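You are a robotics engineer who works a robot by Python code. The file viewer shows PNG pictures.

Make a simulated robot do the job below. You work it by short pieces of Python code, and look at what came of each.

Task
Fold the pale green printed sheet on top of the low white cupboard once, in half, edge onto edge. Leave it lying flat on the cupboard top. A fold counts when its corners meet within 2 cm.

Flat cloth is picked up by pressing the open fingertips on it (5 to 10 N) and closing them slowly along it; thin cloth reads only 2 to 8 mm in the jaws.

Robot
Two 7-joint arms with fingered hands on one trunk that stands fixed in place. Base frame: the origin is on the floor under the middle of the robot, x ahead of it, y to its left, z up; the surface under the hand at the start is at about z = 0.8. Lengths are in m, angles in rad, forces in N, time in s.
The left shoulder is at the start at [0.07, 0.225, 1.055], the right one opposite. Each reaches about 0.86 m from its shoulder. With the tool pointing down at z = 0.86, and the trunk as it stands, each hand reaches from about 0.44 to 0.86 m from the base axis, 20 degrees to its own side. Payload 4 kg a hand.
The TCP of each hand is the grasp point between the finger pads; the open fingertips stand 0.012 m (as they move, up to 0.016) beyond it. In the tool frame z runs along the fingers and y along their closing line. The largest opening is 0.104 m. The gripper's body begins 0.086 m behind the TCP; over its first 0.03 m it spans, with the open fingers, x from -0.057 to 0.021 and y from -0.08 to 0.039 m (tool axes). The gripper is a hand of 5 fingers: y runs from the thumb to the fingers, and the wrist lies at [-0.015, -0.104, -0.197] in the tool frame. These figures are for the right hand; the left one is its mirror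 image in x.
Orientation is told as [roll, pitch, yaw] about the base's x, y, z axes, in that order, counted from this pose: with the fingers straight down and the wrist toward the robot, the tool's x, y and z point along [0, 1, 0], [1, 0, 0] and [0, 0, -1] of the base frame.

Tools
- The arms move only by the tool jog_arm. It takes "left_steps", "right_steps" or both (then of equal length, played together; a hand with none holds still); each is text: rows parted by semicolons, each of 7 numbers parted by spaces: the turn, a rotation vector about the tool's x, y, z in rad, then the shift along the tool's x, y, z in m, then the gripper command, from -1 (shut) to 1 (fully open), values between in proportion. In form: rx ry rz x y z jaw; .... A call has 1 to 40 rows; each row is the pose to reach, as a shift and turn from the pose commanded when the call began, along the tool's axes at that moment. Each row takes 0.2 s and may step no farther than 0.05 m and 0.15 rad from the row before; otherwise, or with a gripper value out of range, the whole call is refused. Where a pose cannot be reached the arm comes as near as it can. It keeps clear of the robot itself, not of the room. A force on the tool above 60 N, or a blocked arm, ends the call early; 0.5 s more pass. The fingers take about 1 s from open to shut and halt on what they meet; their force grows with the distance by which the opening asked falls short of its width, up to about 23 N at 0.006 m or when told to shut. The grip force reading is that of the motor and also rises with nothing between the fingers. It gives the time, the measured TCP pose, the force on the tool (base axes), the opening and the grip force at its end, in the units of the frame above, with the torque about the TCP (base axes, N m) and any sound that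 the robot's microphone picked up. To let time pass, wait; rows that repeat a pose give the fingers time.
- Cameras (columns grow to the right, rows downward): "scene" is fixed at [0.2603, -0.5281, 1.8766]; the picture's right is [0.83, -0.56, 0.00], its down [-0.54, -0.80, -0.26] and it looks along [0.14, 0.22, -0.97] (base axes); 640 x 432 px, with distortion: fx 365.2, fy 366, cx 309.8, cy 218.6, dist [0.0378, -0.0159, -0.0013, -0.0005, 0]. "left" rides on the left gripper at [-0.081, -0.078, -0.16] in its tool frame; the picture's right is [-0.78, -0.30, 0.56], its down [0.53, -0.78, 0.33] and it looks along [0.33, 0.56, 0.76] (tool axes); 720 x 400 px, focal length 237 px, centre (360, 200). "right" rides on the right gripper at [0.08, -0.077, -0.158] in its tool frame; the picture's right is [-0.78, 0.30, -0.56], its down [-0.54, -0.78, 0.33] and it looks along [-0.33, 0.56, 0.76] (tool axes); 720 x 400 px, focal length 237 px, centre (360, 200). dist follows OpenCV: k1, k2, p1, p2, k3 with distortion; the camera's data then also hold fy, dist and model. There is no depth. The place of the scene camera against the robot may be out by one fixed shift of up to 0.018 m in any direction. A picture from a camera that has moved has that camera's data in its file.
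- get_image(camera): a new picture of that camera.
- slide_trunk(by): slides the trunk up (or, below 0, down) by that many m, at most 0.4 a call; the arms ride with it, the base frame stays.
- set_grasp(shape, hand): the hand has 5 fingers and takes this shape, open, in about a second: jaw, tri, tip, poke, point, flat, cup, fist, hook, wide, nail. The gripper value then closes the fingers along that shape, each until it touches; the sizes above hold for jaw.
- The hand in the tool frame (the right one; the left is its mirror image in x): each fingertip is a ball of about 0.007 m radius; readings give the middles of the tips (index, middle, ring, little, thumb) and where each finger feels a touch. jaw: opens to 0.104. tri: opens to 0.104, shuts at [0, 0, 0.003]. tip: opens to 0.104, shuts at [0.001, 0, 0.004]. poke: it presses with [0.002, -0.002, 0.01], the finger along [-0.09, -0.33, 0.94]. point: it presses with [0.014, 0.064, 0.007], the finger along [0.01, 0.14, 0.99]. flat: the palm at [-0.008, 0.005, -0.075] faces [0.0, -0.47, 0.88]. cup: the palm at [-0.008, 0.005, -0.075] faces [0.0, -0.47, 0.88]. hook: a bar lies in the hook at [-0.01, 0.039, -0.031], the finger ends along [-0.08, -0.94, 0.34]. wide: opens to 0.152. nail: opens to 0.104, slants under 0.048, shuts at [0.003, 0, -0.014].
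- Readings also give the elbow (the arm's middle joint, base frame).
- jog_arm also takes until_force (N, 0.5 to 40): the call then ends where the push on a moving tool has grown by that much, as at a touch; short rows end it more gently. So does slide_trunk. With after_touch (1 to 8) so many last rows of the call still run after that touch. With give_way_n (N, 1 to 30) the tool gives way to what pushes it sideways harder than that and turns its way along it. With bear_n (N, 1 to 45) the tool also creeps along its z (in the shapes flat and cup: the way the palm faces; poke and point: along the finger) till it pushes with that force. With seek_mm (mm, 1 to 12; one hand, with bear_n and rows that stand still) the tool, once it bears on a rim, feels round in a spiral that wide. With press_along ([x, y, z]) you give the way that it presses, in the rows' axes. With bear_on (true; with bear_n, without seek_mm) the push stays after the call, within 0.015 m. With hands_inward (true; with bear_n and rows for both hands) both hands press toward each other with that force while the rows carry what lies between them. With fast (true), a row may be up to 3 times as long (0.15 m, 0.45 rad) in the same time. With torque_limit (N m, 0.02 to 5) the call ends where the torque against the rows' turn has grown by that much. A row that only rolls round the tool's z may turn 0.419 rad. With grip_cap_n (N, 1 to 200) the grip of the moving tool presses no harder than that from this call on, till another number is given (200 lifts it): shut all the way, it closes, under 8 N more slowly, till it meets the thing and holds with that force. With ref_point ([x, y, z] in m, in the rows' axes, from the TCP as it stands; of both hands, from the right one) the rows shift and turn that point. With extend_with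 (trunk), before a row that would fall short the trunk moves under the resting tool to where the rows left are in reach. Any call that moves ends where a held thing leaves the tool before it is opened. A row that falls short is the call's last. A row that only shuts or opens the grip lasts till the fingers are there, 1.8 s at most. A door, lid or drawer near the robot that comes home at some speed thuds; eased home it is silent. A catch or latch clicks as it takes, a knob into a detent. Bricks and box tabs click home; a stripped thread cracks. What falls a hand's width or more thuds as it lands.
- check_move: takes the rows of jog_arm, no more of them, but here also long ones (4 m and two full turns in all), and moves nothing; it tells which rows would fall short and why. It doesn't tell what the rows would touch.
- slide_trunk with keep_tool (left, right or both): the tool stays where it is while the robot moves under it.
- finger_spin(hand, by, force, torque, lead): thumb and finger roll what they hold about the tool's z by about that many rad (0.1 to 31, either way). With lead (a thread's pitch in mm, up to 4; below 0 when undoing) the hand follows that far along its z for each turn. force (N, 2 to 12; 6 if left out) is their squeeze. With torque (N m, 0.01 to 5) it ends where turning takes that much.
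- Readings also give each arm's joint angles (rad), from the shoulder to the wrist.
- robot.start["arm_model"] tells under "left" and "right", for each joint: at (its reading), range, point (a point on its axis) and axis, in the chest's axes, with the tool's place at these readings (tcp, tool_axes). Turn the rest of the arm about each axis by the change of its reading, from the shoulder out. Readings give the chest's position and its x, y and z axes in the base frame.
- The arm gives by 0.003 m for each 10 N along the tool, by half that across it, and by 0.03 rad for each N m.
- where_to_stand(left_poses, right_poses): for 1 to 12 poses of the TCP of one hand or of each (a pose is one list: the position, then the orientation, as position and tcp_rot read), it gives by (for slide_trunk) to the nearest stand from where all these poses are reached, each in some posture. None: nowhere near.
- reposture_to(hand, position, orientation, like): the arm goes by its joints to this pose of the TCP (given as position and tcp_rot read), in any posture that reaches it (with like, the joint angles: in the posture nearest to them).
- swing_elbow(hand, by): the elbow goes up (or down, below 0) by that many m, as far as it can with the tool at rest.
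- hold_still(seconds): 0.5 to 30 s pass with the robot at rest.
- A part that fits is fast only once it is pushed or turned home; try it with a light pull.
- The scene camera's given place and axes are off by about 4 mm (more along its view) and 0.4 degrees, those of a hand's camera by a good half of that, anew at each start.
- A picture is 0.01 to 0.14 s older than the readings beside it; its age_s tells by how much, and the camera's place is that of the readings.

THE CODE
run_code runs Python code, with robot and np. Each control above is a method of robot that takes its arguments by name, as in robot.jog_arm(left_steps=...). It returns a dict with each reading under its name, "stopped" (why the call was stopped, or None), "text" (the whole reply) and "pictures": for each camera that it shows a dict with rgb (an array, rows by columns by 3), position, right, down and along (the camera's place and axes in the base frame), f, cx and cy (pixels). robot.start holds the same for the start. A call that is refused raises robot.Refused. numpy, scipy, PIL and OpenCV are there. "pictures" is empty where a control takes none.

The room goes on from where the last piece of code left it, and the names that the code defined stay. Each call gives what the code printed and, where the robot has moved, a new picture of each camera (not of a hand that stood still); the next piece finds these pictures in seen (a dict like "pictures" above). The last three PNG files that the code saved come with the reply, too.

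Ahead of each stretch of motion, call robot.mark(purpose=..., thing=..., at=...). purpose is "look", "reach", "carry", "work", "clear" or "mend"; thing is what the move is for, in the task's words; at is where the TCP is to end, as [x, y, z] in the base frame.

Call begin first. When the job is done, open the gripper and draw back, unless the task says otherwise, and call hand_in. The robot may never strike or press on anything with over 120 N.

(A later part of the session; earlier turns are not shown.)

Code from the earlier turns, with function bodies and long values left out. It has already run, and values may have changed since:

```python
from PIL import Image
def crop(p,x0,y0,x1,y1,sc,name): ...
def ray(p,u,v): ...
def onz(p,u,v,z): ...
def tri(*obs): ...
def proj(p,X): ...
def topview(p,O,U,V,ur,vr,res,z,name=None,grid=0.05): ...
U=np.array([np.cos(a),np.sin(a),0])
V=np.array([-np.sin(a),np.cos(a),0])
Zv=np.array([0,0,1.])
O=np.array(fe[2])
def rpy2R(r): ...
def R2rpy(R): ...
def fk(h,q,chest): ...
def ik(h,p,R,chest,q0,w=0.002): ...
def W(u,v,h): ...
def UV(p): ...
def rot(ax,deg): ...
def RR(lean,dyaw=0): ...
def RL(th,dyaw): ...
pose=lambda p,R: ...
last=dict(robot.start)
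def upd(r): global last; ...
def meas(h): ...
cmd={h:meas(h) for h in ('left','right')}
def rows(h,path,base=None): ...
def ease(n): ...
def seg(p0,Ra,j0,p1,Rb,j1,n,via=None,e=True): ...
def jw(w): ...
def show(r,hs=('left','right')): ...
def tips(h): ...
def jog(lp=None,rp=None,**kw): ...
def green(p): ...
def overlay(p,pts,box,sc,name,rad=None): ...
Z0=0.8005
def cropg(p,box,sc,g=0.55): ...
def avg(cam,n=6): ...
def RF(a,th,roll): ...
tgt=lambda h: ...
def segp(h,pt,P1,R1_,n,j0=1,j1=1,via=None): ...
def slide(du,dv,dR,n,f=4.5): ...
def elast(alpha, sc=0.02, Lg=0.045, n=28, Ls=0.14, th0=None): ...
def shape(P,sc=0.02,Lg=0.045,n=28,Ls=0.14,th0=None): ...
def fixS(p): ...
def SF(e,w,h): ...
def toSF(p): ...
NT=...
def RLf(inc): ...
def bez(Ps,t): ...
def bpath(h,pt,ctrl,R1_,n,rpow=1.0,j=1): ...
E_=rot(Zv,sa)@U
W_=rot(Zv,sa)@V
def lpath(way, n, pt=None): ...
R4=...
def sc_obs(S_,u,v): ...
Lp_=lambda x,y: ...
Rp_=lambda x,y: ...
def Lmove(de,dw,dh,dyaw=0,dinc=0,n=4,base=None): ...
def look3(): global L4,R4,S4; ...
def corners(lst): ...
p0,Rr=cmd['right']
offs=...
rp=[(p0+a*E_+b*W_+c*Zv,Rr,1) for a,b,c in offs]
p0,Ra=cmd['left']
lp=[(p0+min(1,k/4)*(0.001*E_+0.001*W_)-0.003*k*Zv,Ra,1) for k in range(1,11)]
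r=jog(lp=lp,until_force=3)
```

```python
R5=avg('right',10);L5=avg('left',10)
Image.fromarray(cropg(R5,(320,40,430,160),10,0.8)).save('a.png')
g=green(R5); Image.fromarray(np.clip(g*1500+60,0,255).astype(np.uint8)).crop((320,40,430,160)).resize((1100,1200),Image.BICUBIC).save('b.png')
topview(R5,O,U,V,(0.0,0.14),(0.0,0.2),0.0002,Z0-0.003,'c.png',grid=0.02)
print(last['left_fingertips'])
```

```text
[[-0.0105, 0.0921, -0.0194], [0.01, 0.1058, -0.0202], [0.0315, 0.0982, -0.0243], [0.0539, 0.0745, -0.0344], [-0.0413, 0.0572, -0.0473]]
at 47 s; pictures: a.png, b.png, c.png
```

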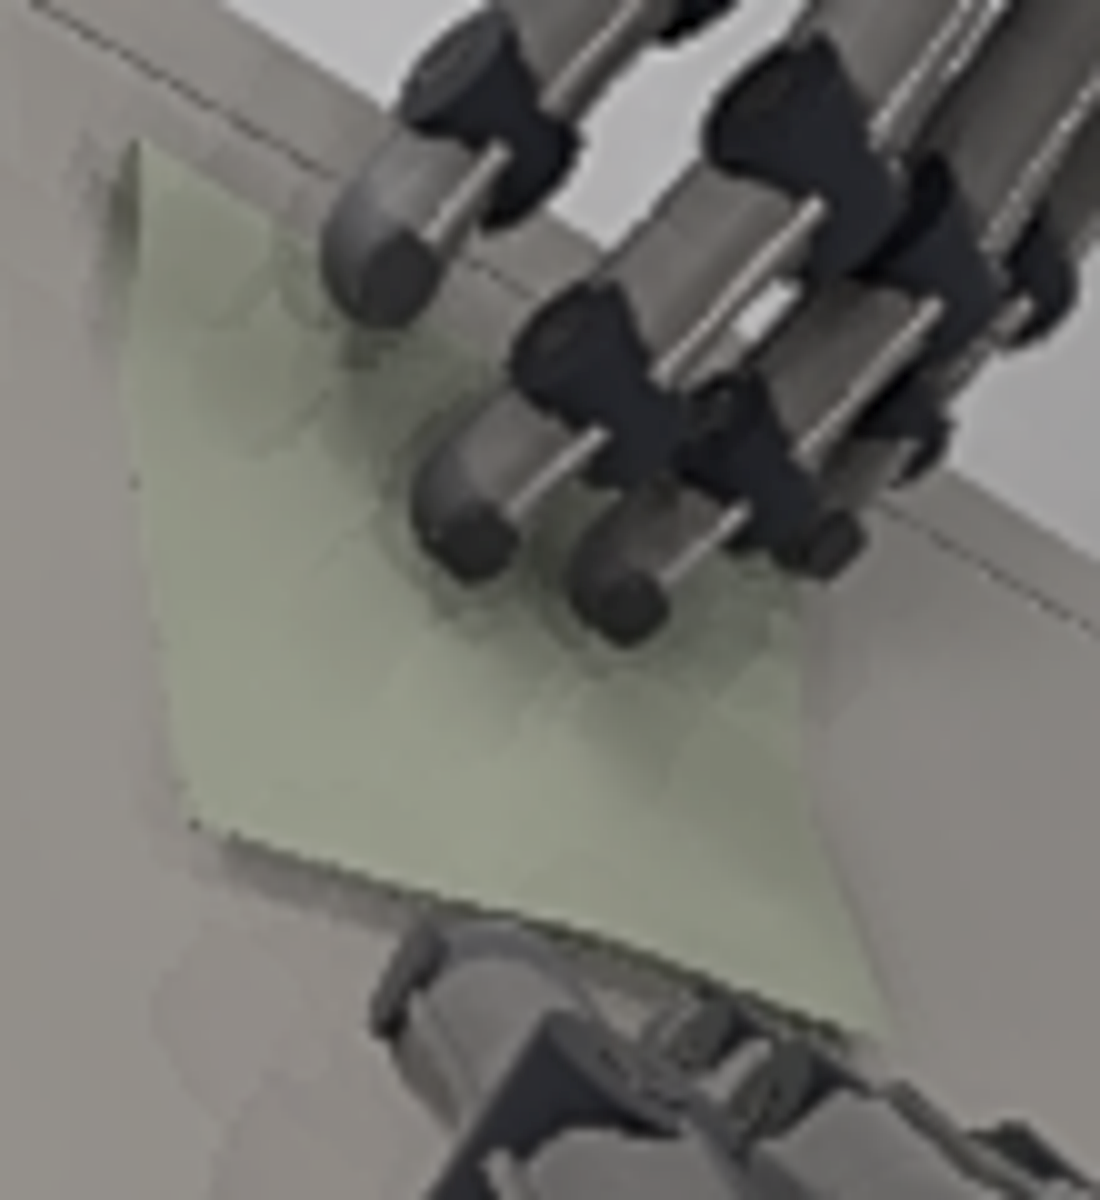

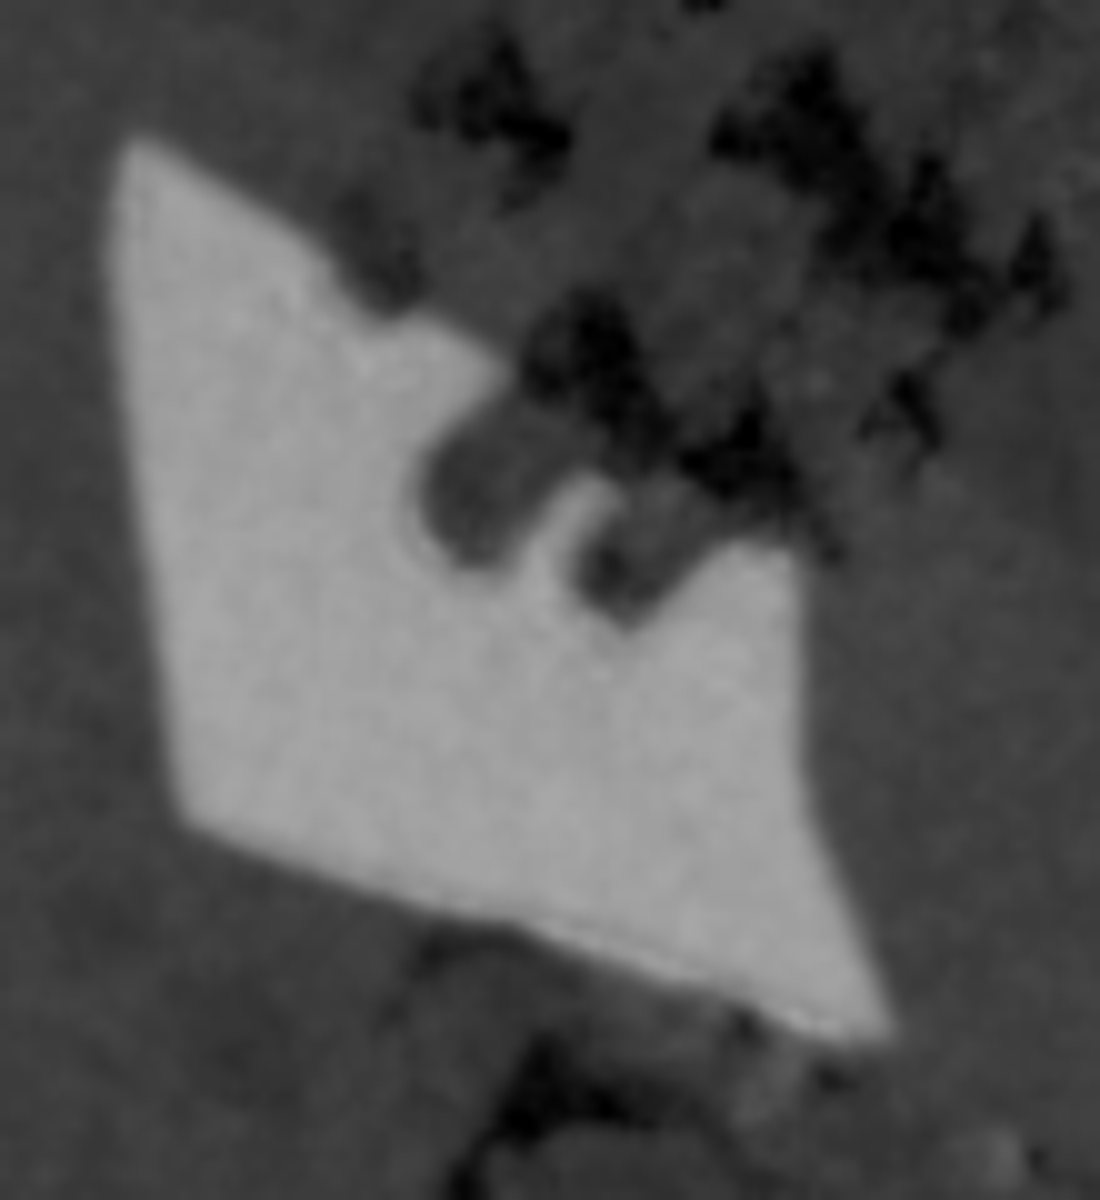

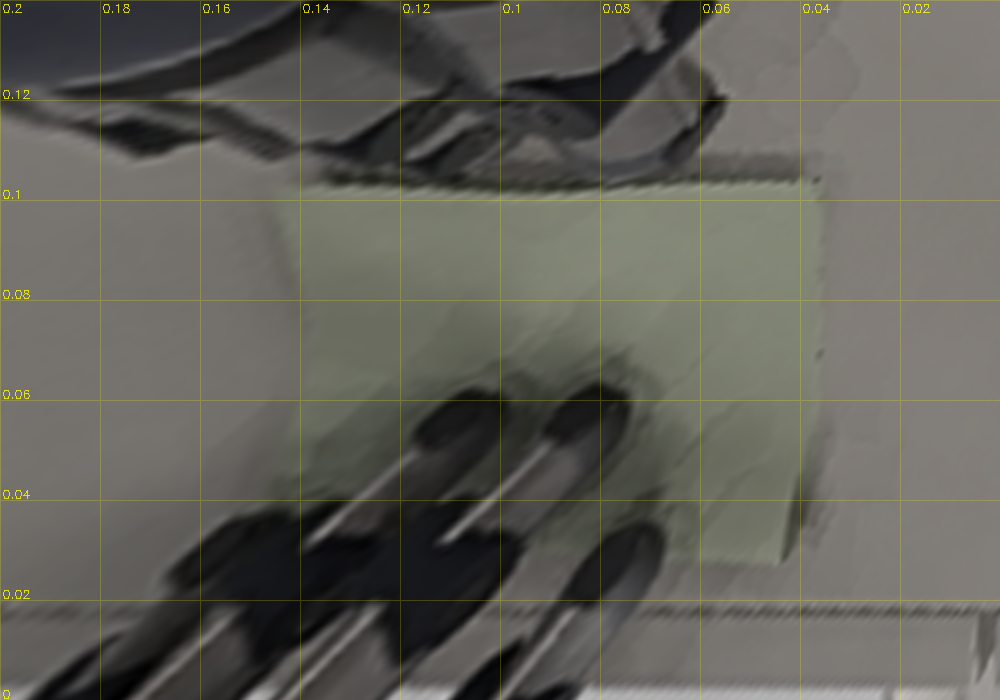

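```python
cmd['right']=meas('right');p0,Rr=cmd['right']
Rr2=rot(Zv,-3)@Rr
Pp=W(0.098,0.101,0.012)
rp=segp('right',NT[1],Pp,Rr2,5,via=W(0.102,0.101,0.022))
ck=robot.check_move(right_steps=rows('right',rp+[(W(0.098,0.101,0.005)-Rr2@NT[1],Rr2,1)]))['text'];print(ck)
if ck.startswith('every'):
    tR=W(0.098,0.101,0.007)-Rr2@NT[1]
    robot.mark(purpose='work',thing='pale green printed sheet',at=[float(x) for x in tR])
    r=jog(rp=rp)
    path=[(tR+0.002*Zv,Rr2,1)]+[(tR,Rr2,1)]*5
    r=jog(rp=path,bear_n=5,bear_on=True,press_along=[float(x) for x in Rr2.T@(-Zv)]);show(r);print(np.array([UV(t) for t in tips('right')]))
    look3()
```

```text
every row is in reach
right fingertips at the last pose, as now bent (base frame): [[0.386, -0.223, 0.806], [0.409, -0.21, 0.804], [0.43, -0.216, 0.813], [0.452, -0.236, 0.827], [0.359, -0.267, 0.822]]
stopped None t 50.0
left uvh [-0.0511  0.0989  0.0057] rpy [-0.234, 0.152, -1.14] F [-0.1, 0.8, 3.0] w 0.0 elbow [-0.3194  0.4025  0.2029] q [0.915, 0.281, -1.564, 1.927, 0.852, -1.087, 0.595]
right uvh [ 0.1754  0.0309 -0.019 ] rpy [-0.16, -0.028, 1.682] F [0.3, -0.2, 5.5] w 0.0001 elbow [ 0.0412 -0.2797  0.1531] q [0.035, 0.709, -0.005, 1.691, 1.393, -1.557, -1.611]
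[[0.0911 0.0776 0.0066]
 [0.0966 0.1022 0.0064]
 [0.1168 0.114  0.013 ]
 [0.1467 0.1153 0.0272]
 [0.1026 0.0276 0.0211]]
at 50 s; pictures: scene, right, a.png, b.png, c.png
```

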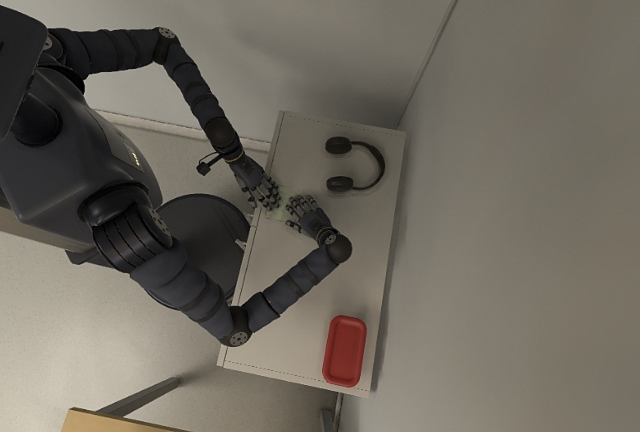

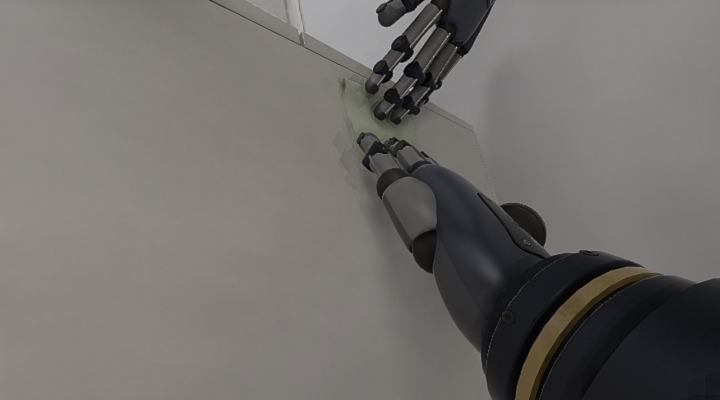

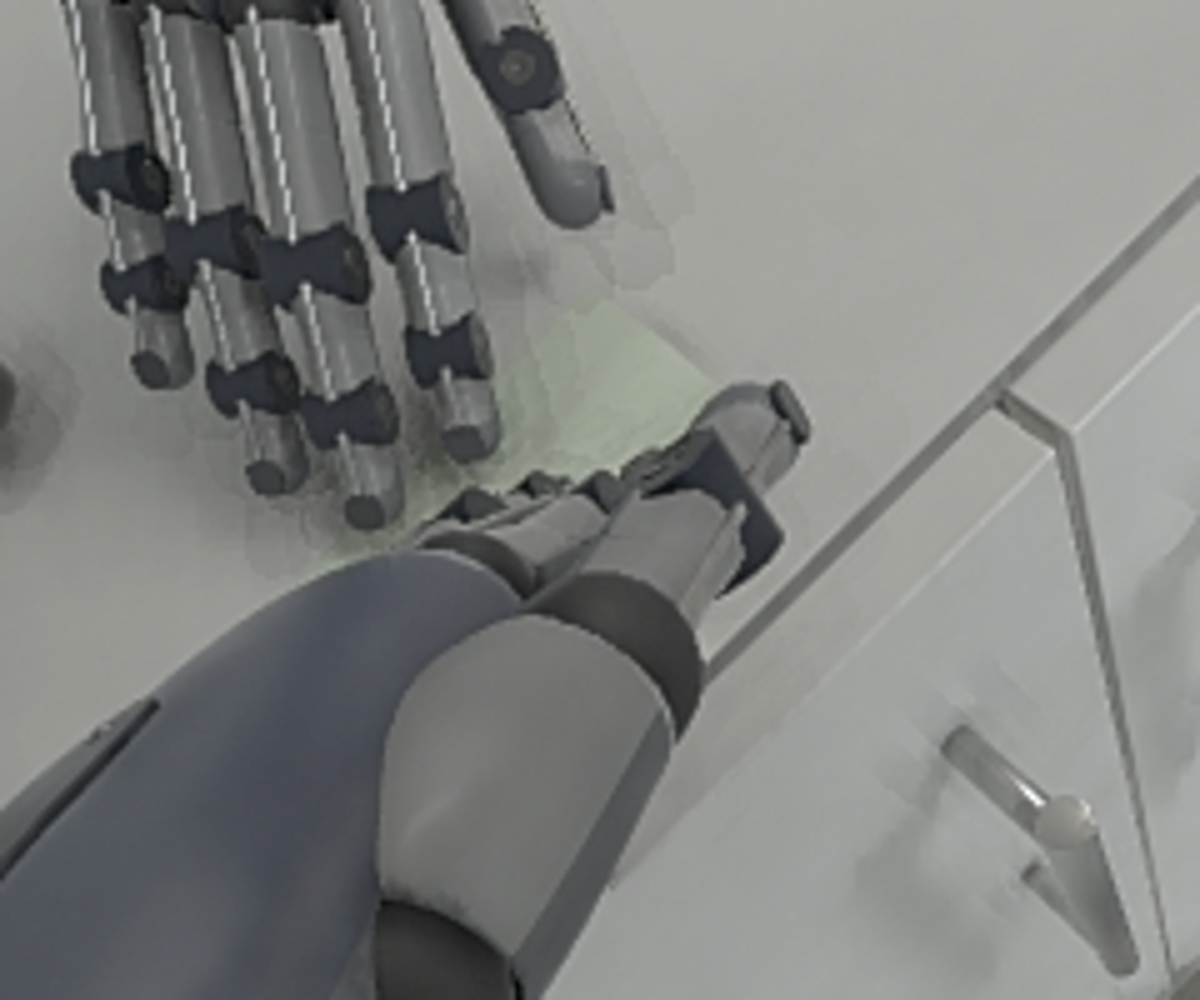

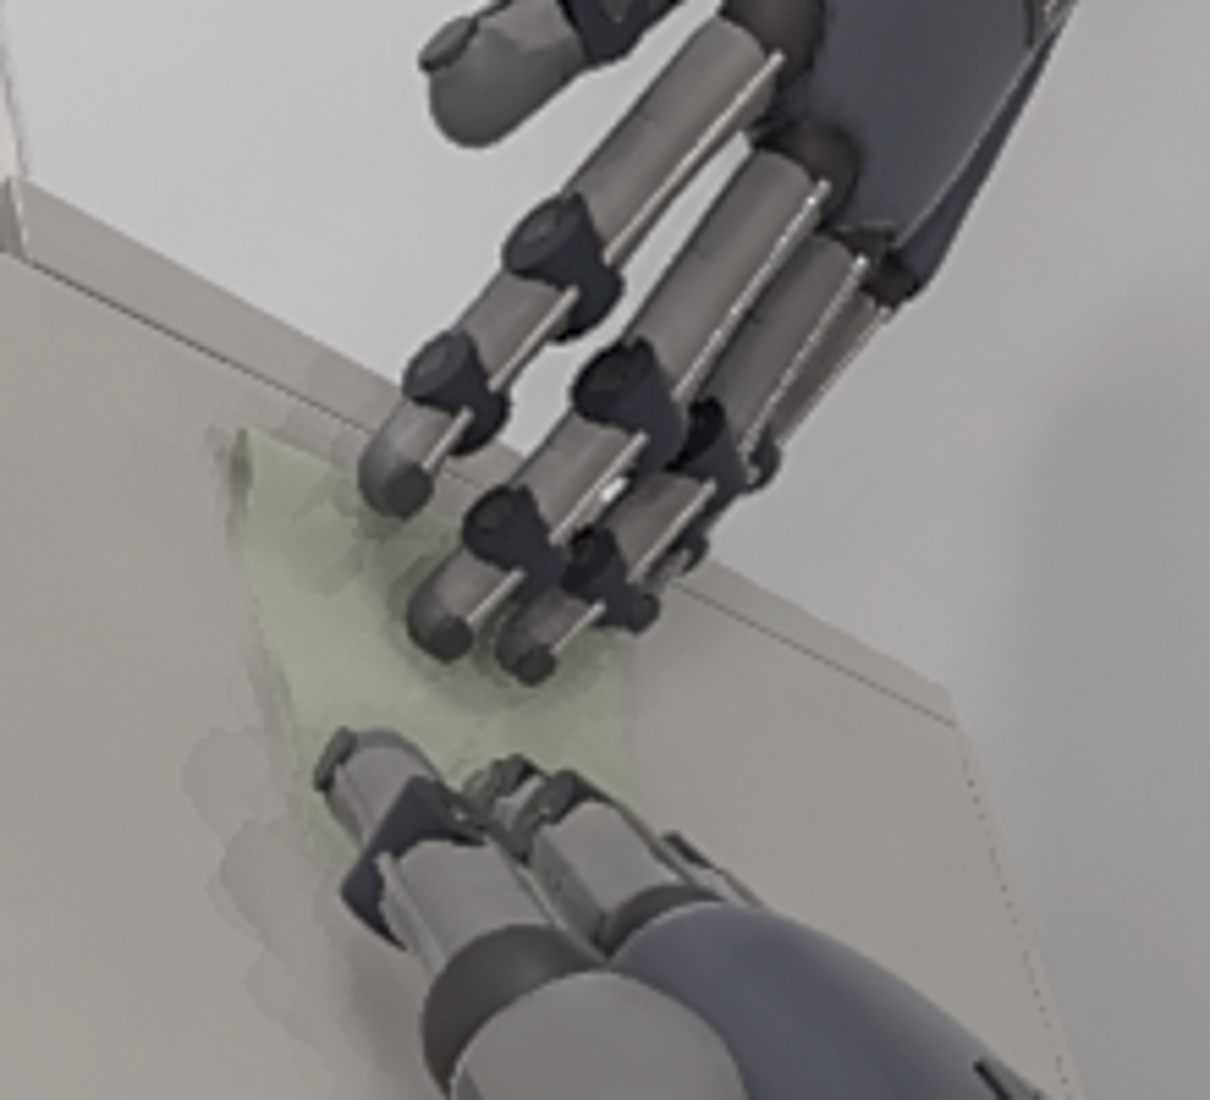

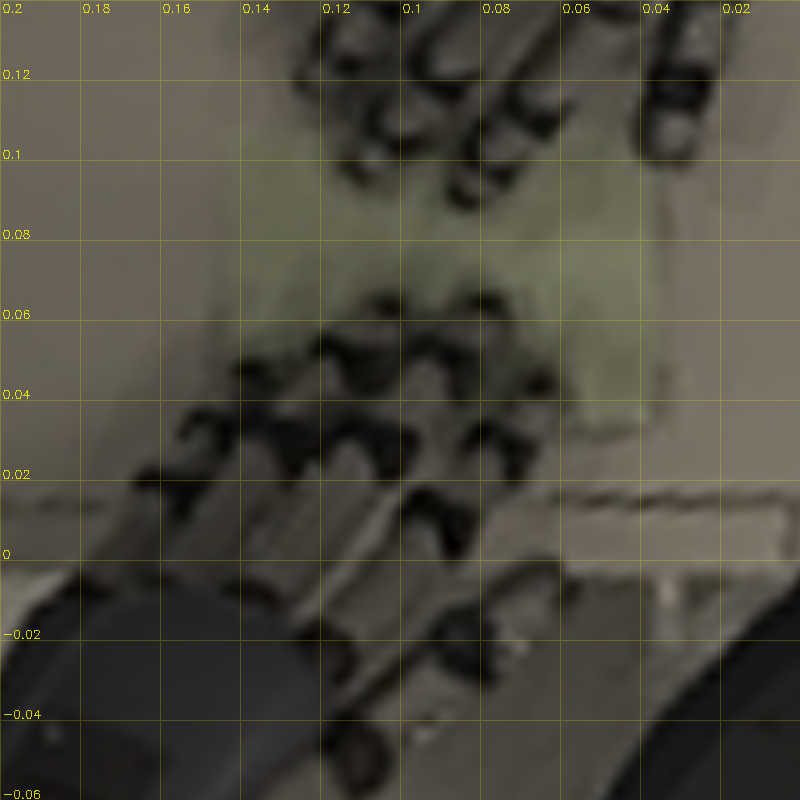

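```python
cmd['left']=meas('left');LB=cmd['left']
def dab(du,dv,depth,lift=0.011,nmid=3,hold=2):
    p0,Ra=cmd['left'];pb=LB[0]
    a=p0.copy();a[2]=pb[2];b=pb+du*U+dv*V
    out=[(a+0.5*lift*Zv,Ra,1)]
    for t in np.linspace(0.1,0.92,nmid): out.append((a+(b-a)*t+lift*(0.85+0.25*np.sin(np.pi*t))*Zv,Ra,1))
    out+=[(b+0.005*Zv,Ra,1),(b+0.001*Zv,Ra,1),(b-0.5*depth*Zv,Ra,1)]+[(b-depth*Zv,Ra,1)]*hold
    return out
lp=dab(-0.0225,0,0.004)
robot.mark(purpose='work',thing='pale green printed sheet',at=[float(x) for x in lp[-1][0]])
r=jog(lp=lp);show(r);print(r.get('left_touch'));print(np.array([UV(t) for t in tips('left')]))
look3()
```

```text
stopped None t 52.3
left uvh [-0.0743  0.0973  0.0041] rpy [-0.232, 0.145, -1.142] F [-0.9, 0.7, 5.4] w 0.0 elbow [-0.336   0.4053  0.2016] q [0.887, 0.333, -1.578, 2.0, 0.803, -1.091, 0.62]
right uvh [ 0.1751  0.0313 -0.0189] rpy [-0.158, -0.033, 1.684] F [-0.5, 0.8, 5.3] w 0.0001 elbow [ 0.0434 -0.2796  0.1536] q [0.037, 0.707, -0.007, 1.688, 1.398, -1.559, -1.614]
None
[[ 0.0122  0.0594  0.0119]
 [ 0.0328  0.0733  0.0067]
 [ 0.0326  0.0986  0.0059]
 [ 0.0184  0.1282  0.0124]
 [-0.0237  0.0475  0.0508]]
at 53 s; pictures: scene, left, a.png, b.png, c.png
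```

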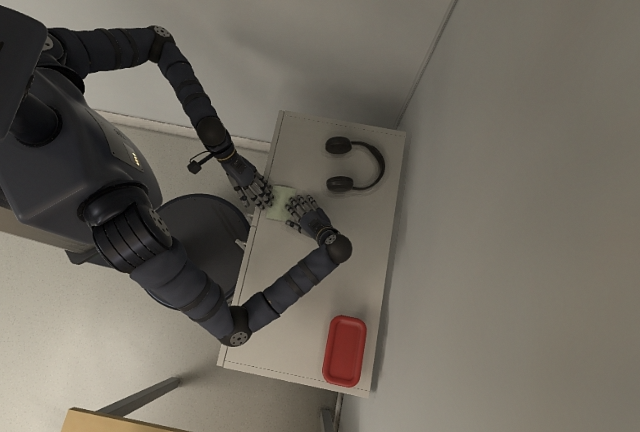

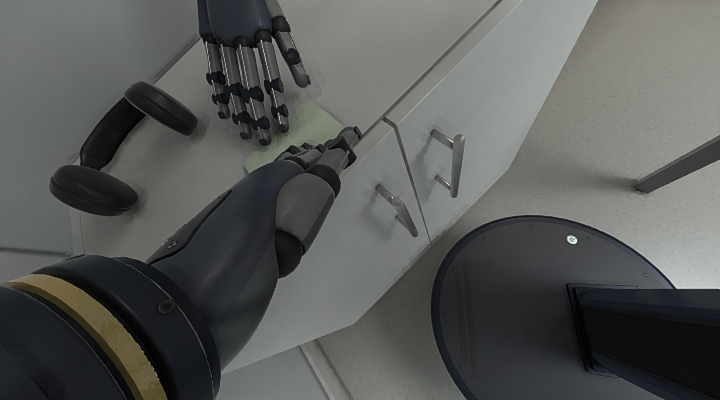

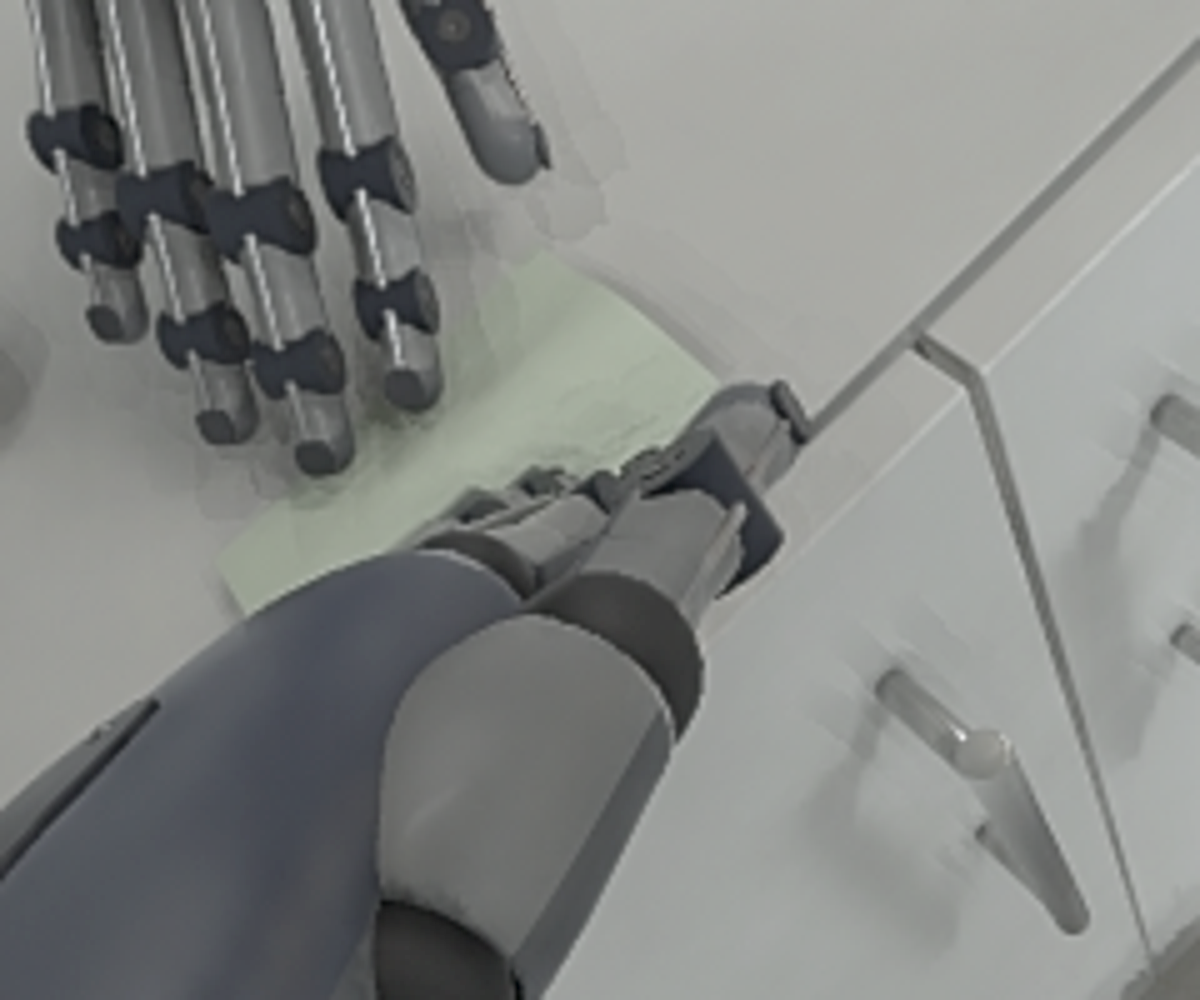

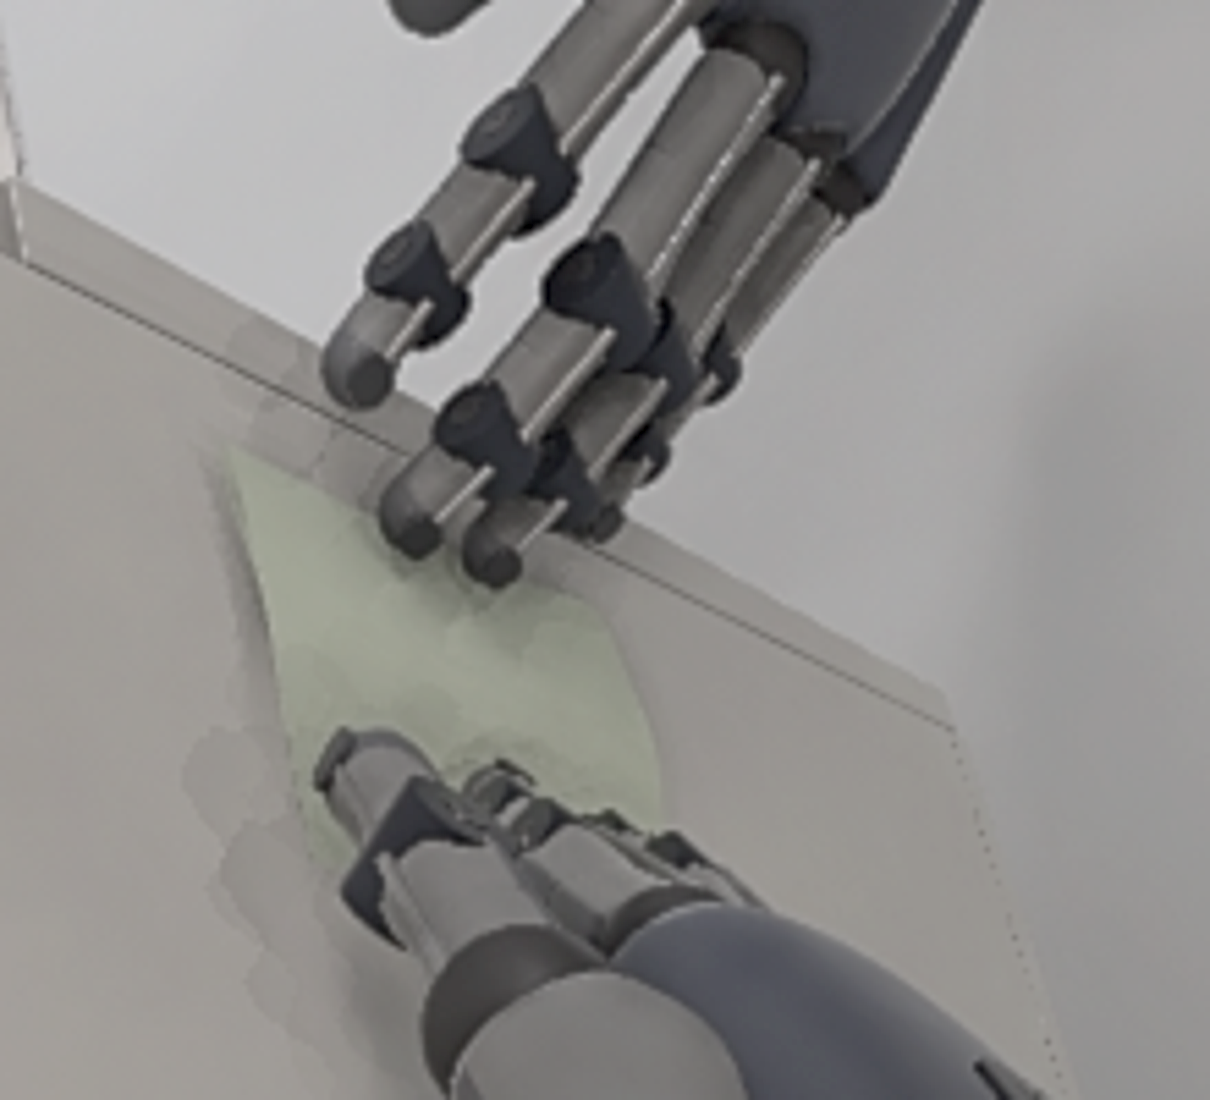

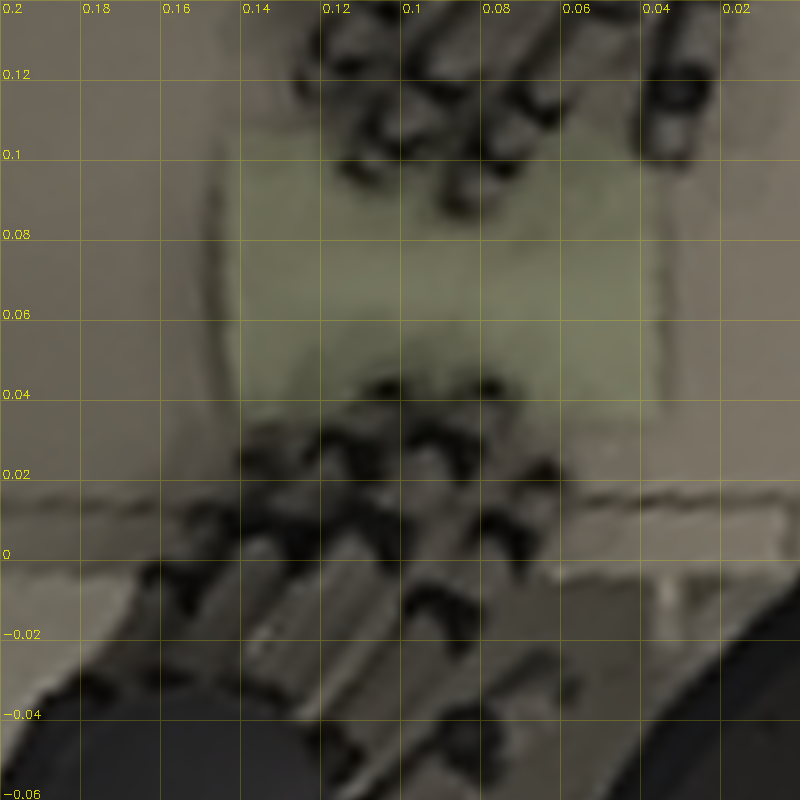

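```python
def dab(du,dv,depth,lift=0.012,nmid=3,hold=2,pull=0.002):
    p0,Ra=cmd['left'];pb=LB[0]
    a=p0.copy();a[2]=pb[2];b=pb+du*U+dv*V
    out=[(a+0.3*lift*Zv,Ra,1)]
    for t in np.linspace(0.08,0.92,nmid): out.append((a+(b-a)*t+lift*(0.85+0.25*np.sin(np.pi*t))*Zv,Ra,1))
    out+=[(b+0.005*Zv,Ra,1),(b+0.001*Zv-0.3*pull*U,Ra,1),(b-0.5*depth*Zv-0.7*pull*U,Ra,1)]+[(b-depth*Zv-pull*U,Ra,1)]*hold
    return out
lp=dab(-0.0195,-0.032,0.006)
robot.mark(purpose='work',thing='pale green printed sheet',at=[float(x) for x in lp[-1][0]])
r=jog(lp=lp);show(r);print(r.get('left_touch'));print(np.array([UV(t) for t in tips('left')]))
look3()
```

```text
stopped None t 55.8
left uvh [-0.0717  0.0659  0.0025] rpy [-0.232, 0.142, -1.139] F [-1.4, -0.4, 7.6] w 0.0 elbow [-0.3229  0.3859  0.1914] q [0.853, 0.257, -1.593, 1.995, 0.733, -1.131, 0.688]
right uvh [ 0.1752  0.0313 -0.0167] rpy [-0.158, -0.031, 1.684] F [-0.4, -1.8, 5.7] w 0.0001 elbow [ 0.0438 -0.2795  0.1493] q [0.038, 0.709, -0.007, 1.691, 1.396, -1.559, -1.613]
None
[[ 0.0165  0.0283  0.0123]
 [ 0.0366  0.0424  0.0063]
 [ 0.0342  0.0675  0.0052]
 [ 0.0198  0.0973  0.0115]
 [-0.0211  0.0163  0.0494]]
at 56 s; pictures: scene, left, a.png, b.png, c.png
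```

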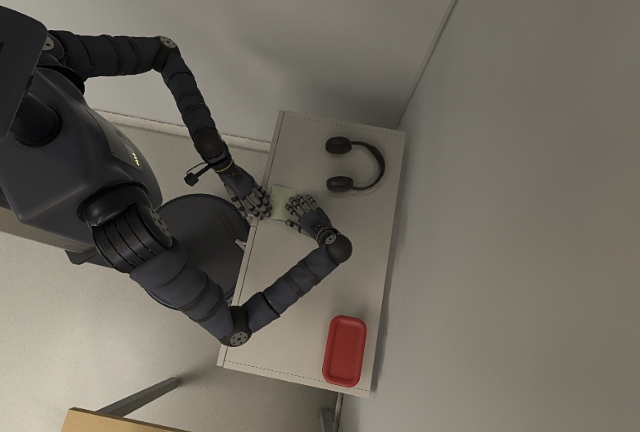

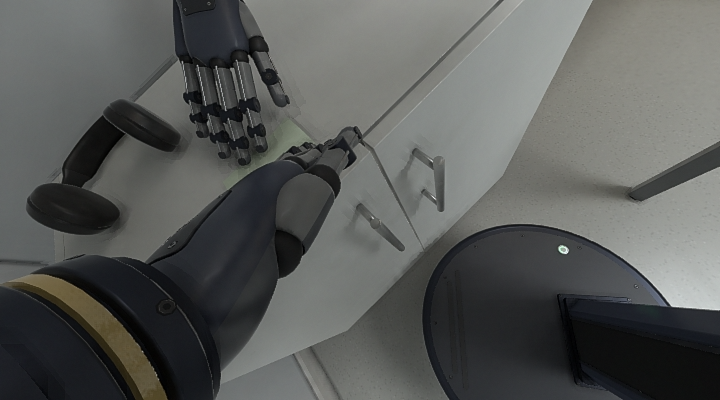

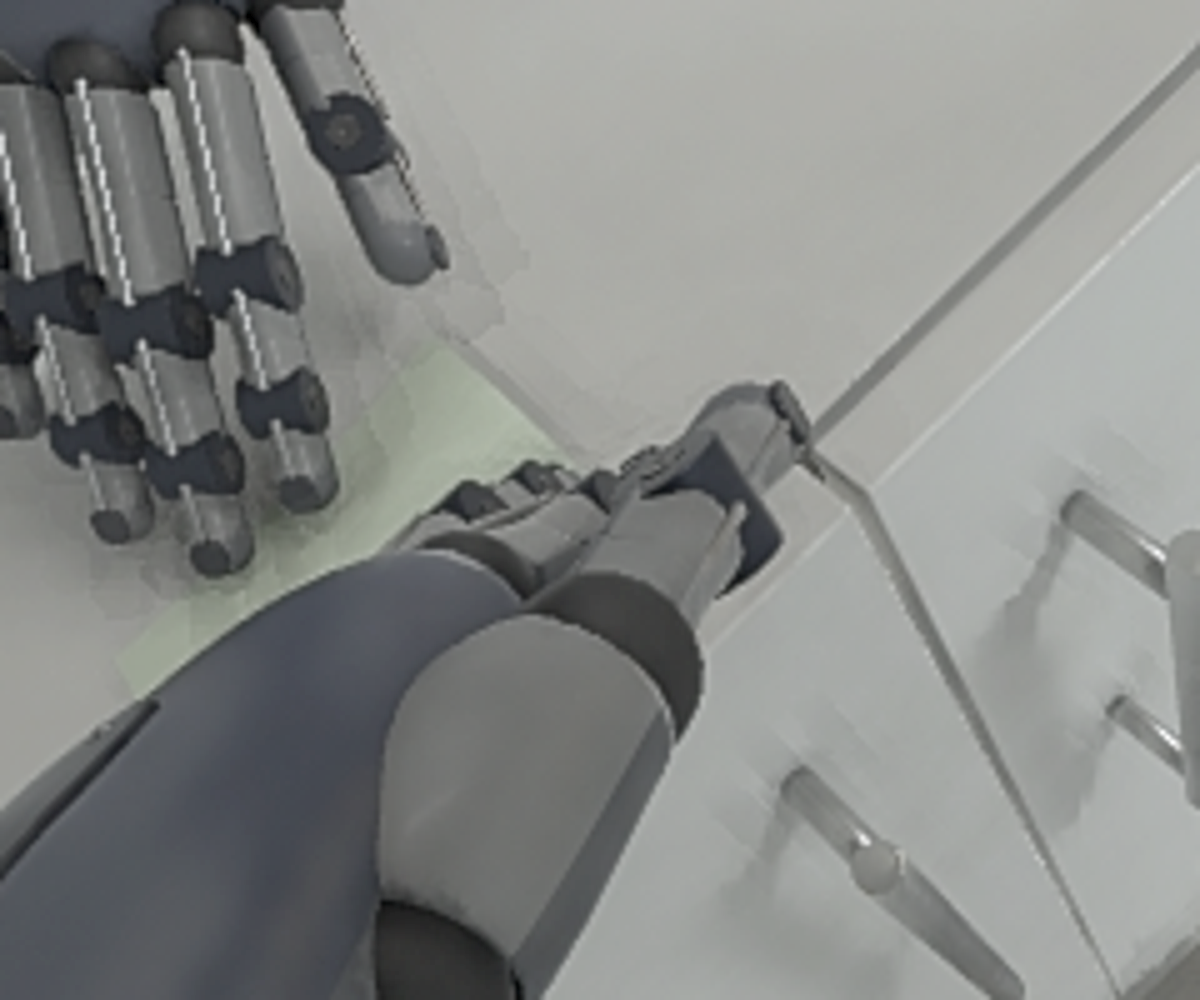

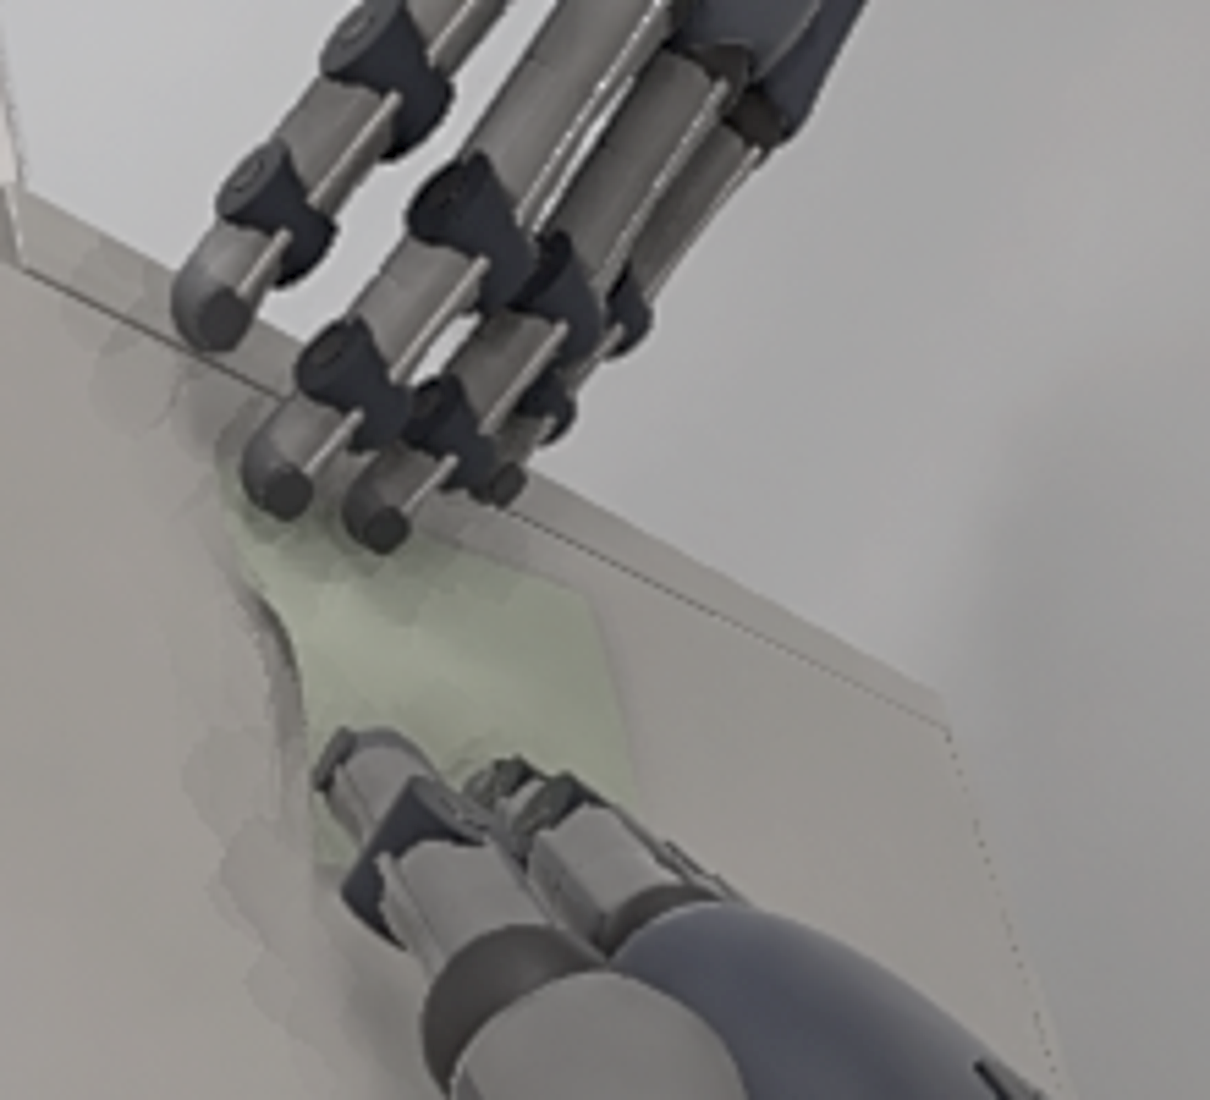

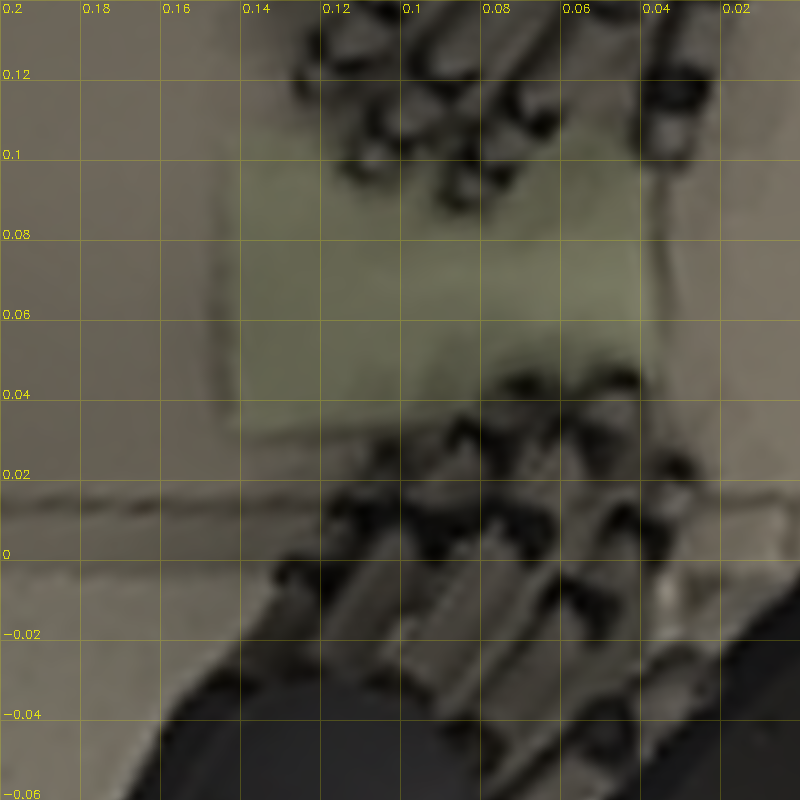

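```python
lp=dab(-0.021,0.035,0.006,nmid=5,pull=0.004)
robot.mark(purpose='work',thing='pale green printed sheet',at=[float(x) for x in lp[-1][0]])
r=jog(lp=lp);show(r);print(r.get('left_touch'));print(np.array([UV(t) for t in tips('left')]))
look3()
```

```text
stopped None t 58.6
left uvh [-0.0752  0.1332  0.0029] rpy [-0.233, 0.143, -1.133] F [-0.2, 1.7, 6.8] w 0.0 elbow [-0.3584  0.421   0.2115] q [0.906, 0.415, -1.553, 1.993, 0.871, -1.045, 0.538]
right uvh [ 0.1748  0.0313 -0.0167] rpy [-0.162, -0.03, 1.681] F [0.2, -1.1, 5.0] w 0.0001 elbow [ 0.0418 -0.2794  0.1543] q [0.037, 0.707, -0.007, 1.691, 1.395, -1.557, -1.613]
None
[[ 0.0133  0.0962  0.0126]
 [ 0.0329  0.1096  0.0049]
 [ 0.0314  0.1342  0.0061]
 [ 0.0182  0.1657  0.0124]
 [-0.0242  0.084   0.0497]]
at 59 s; pictures: scene, left, a.png, b.png, c.png
```

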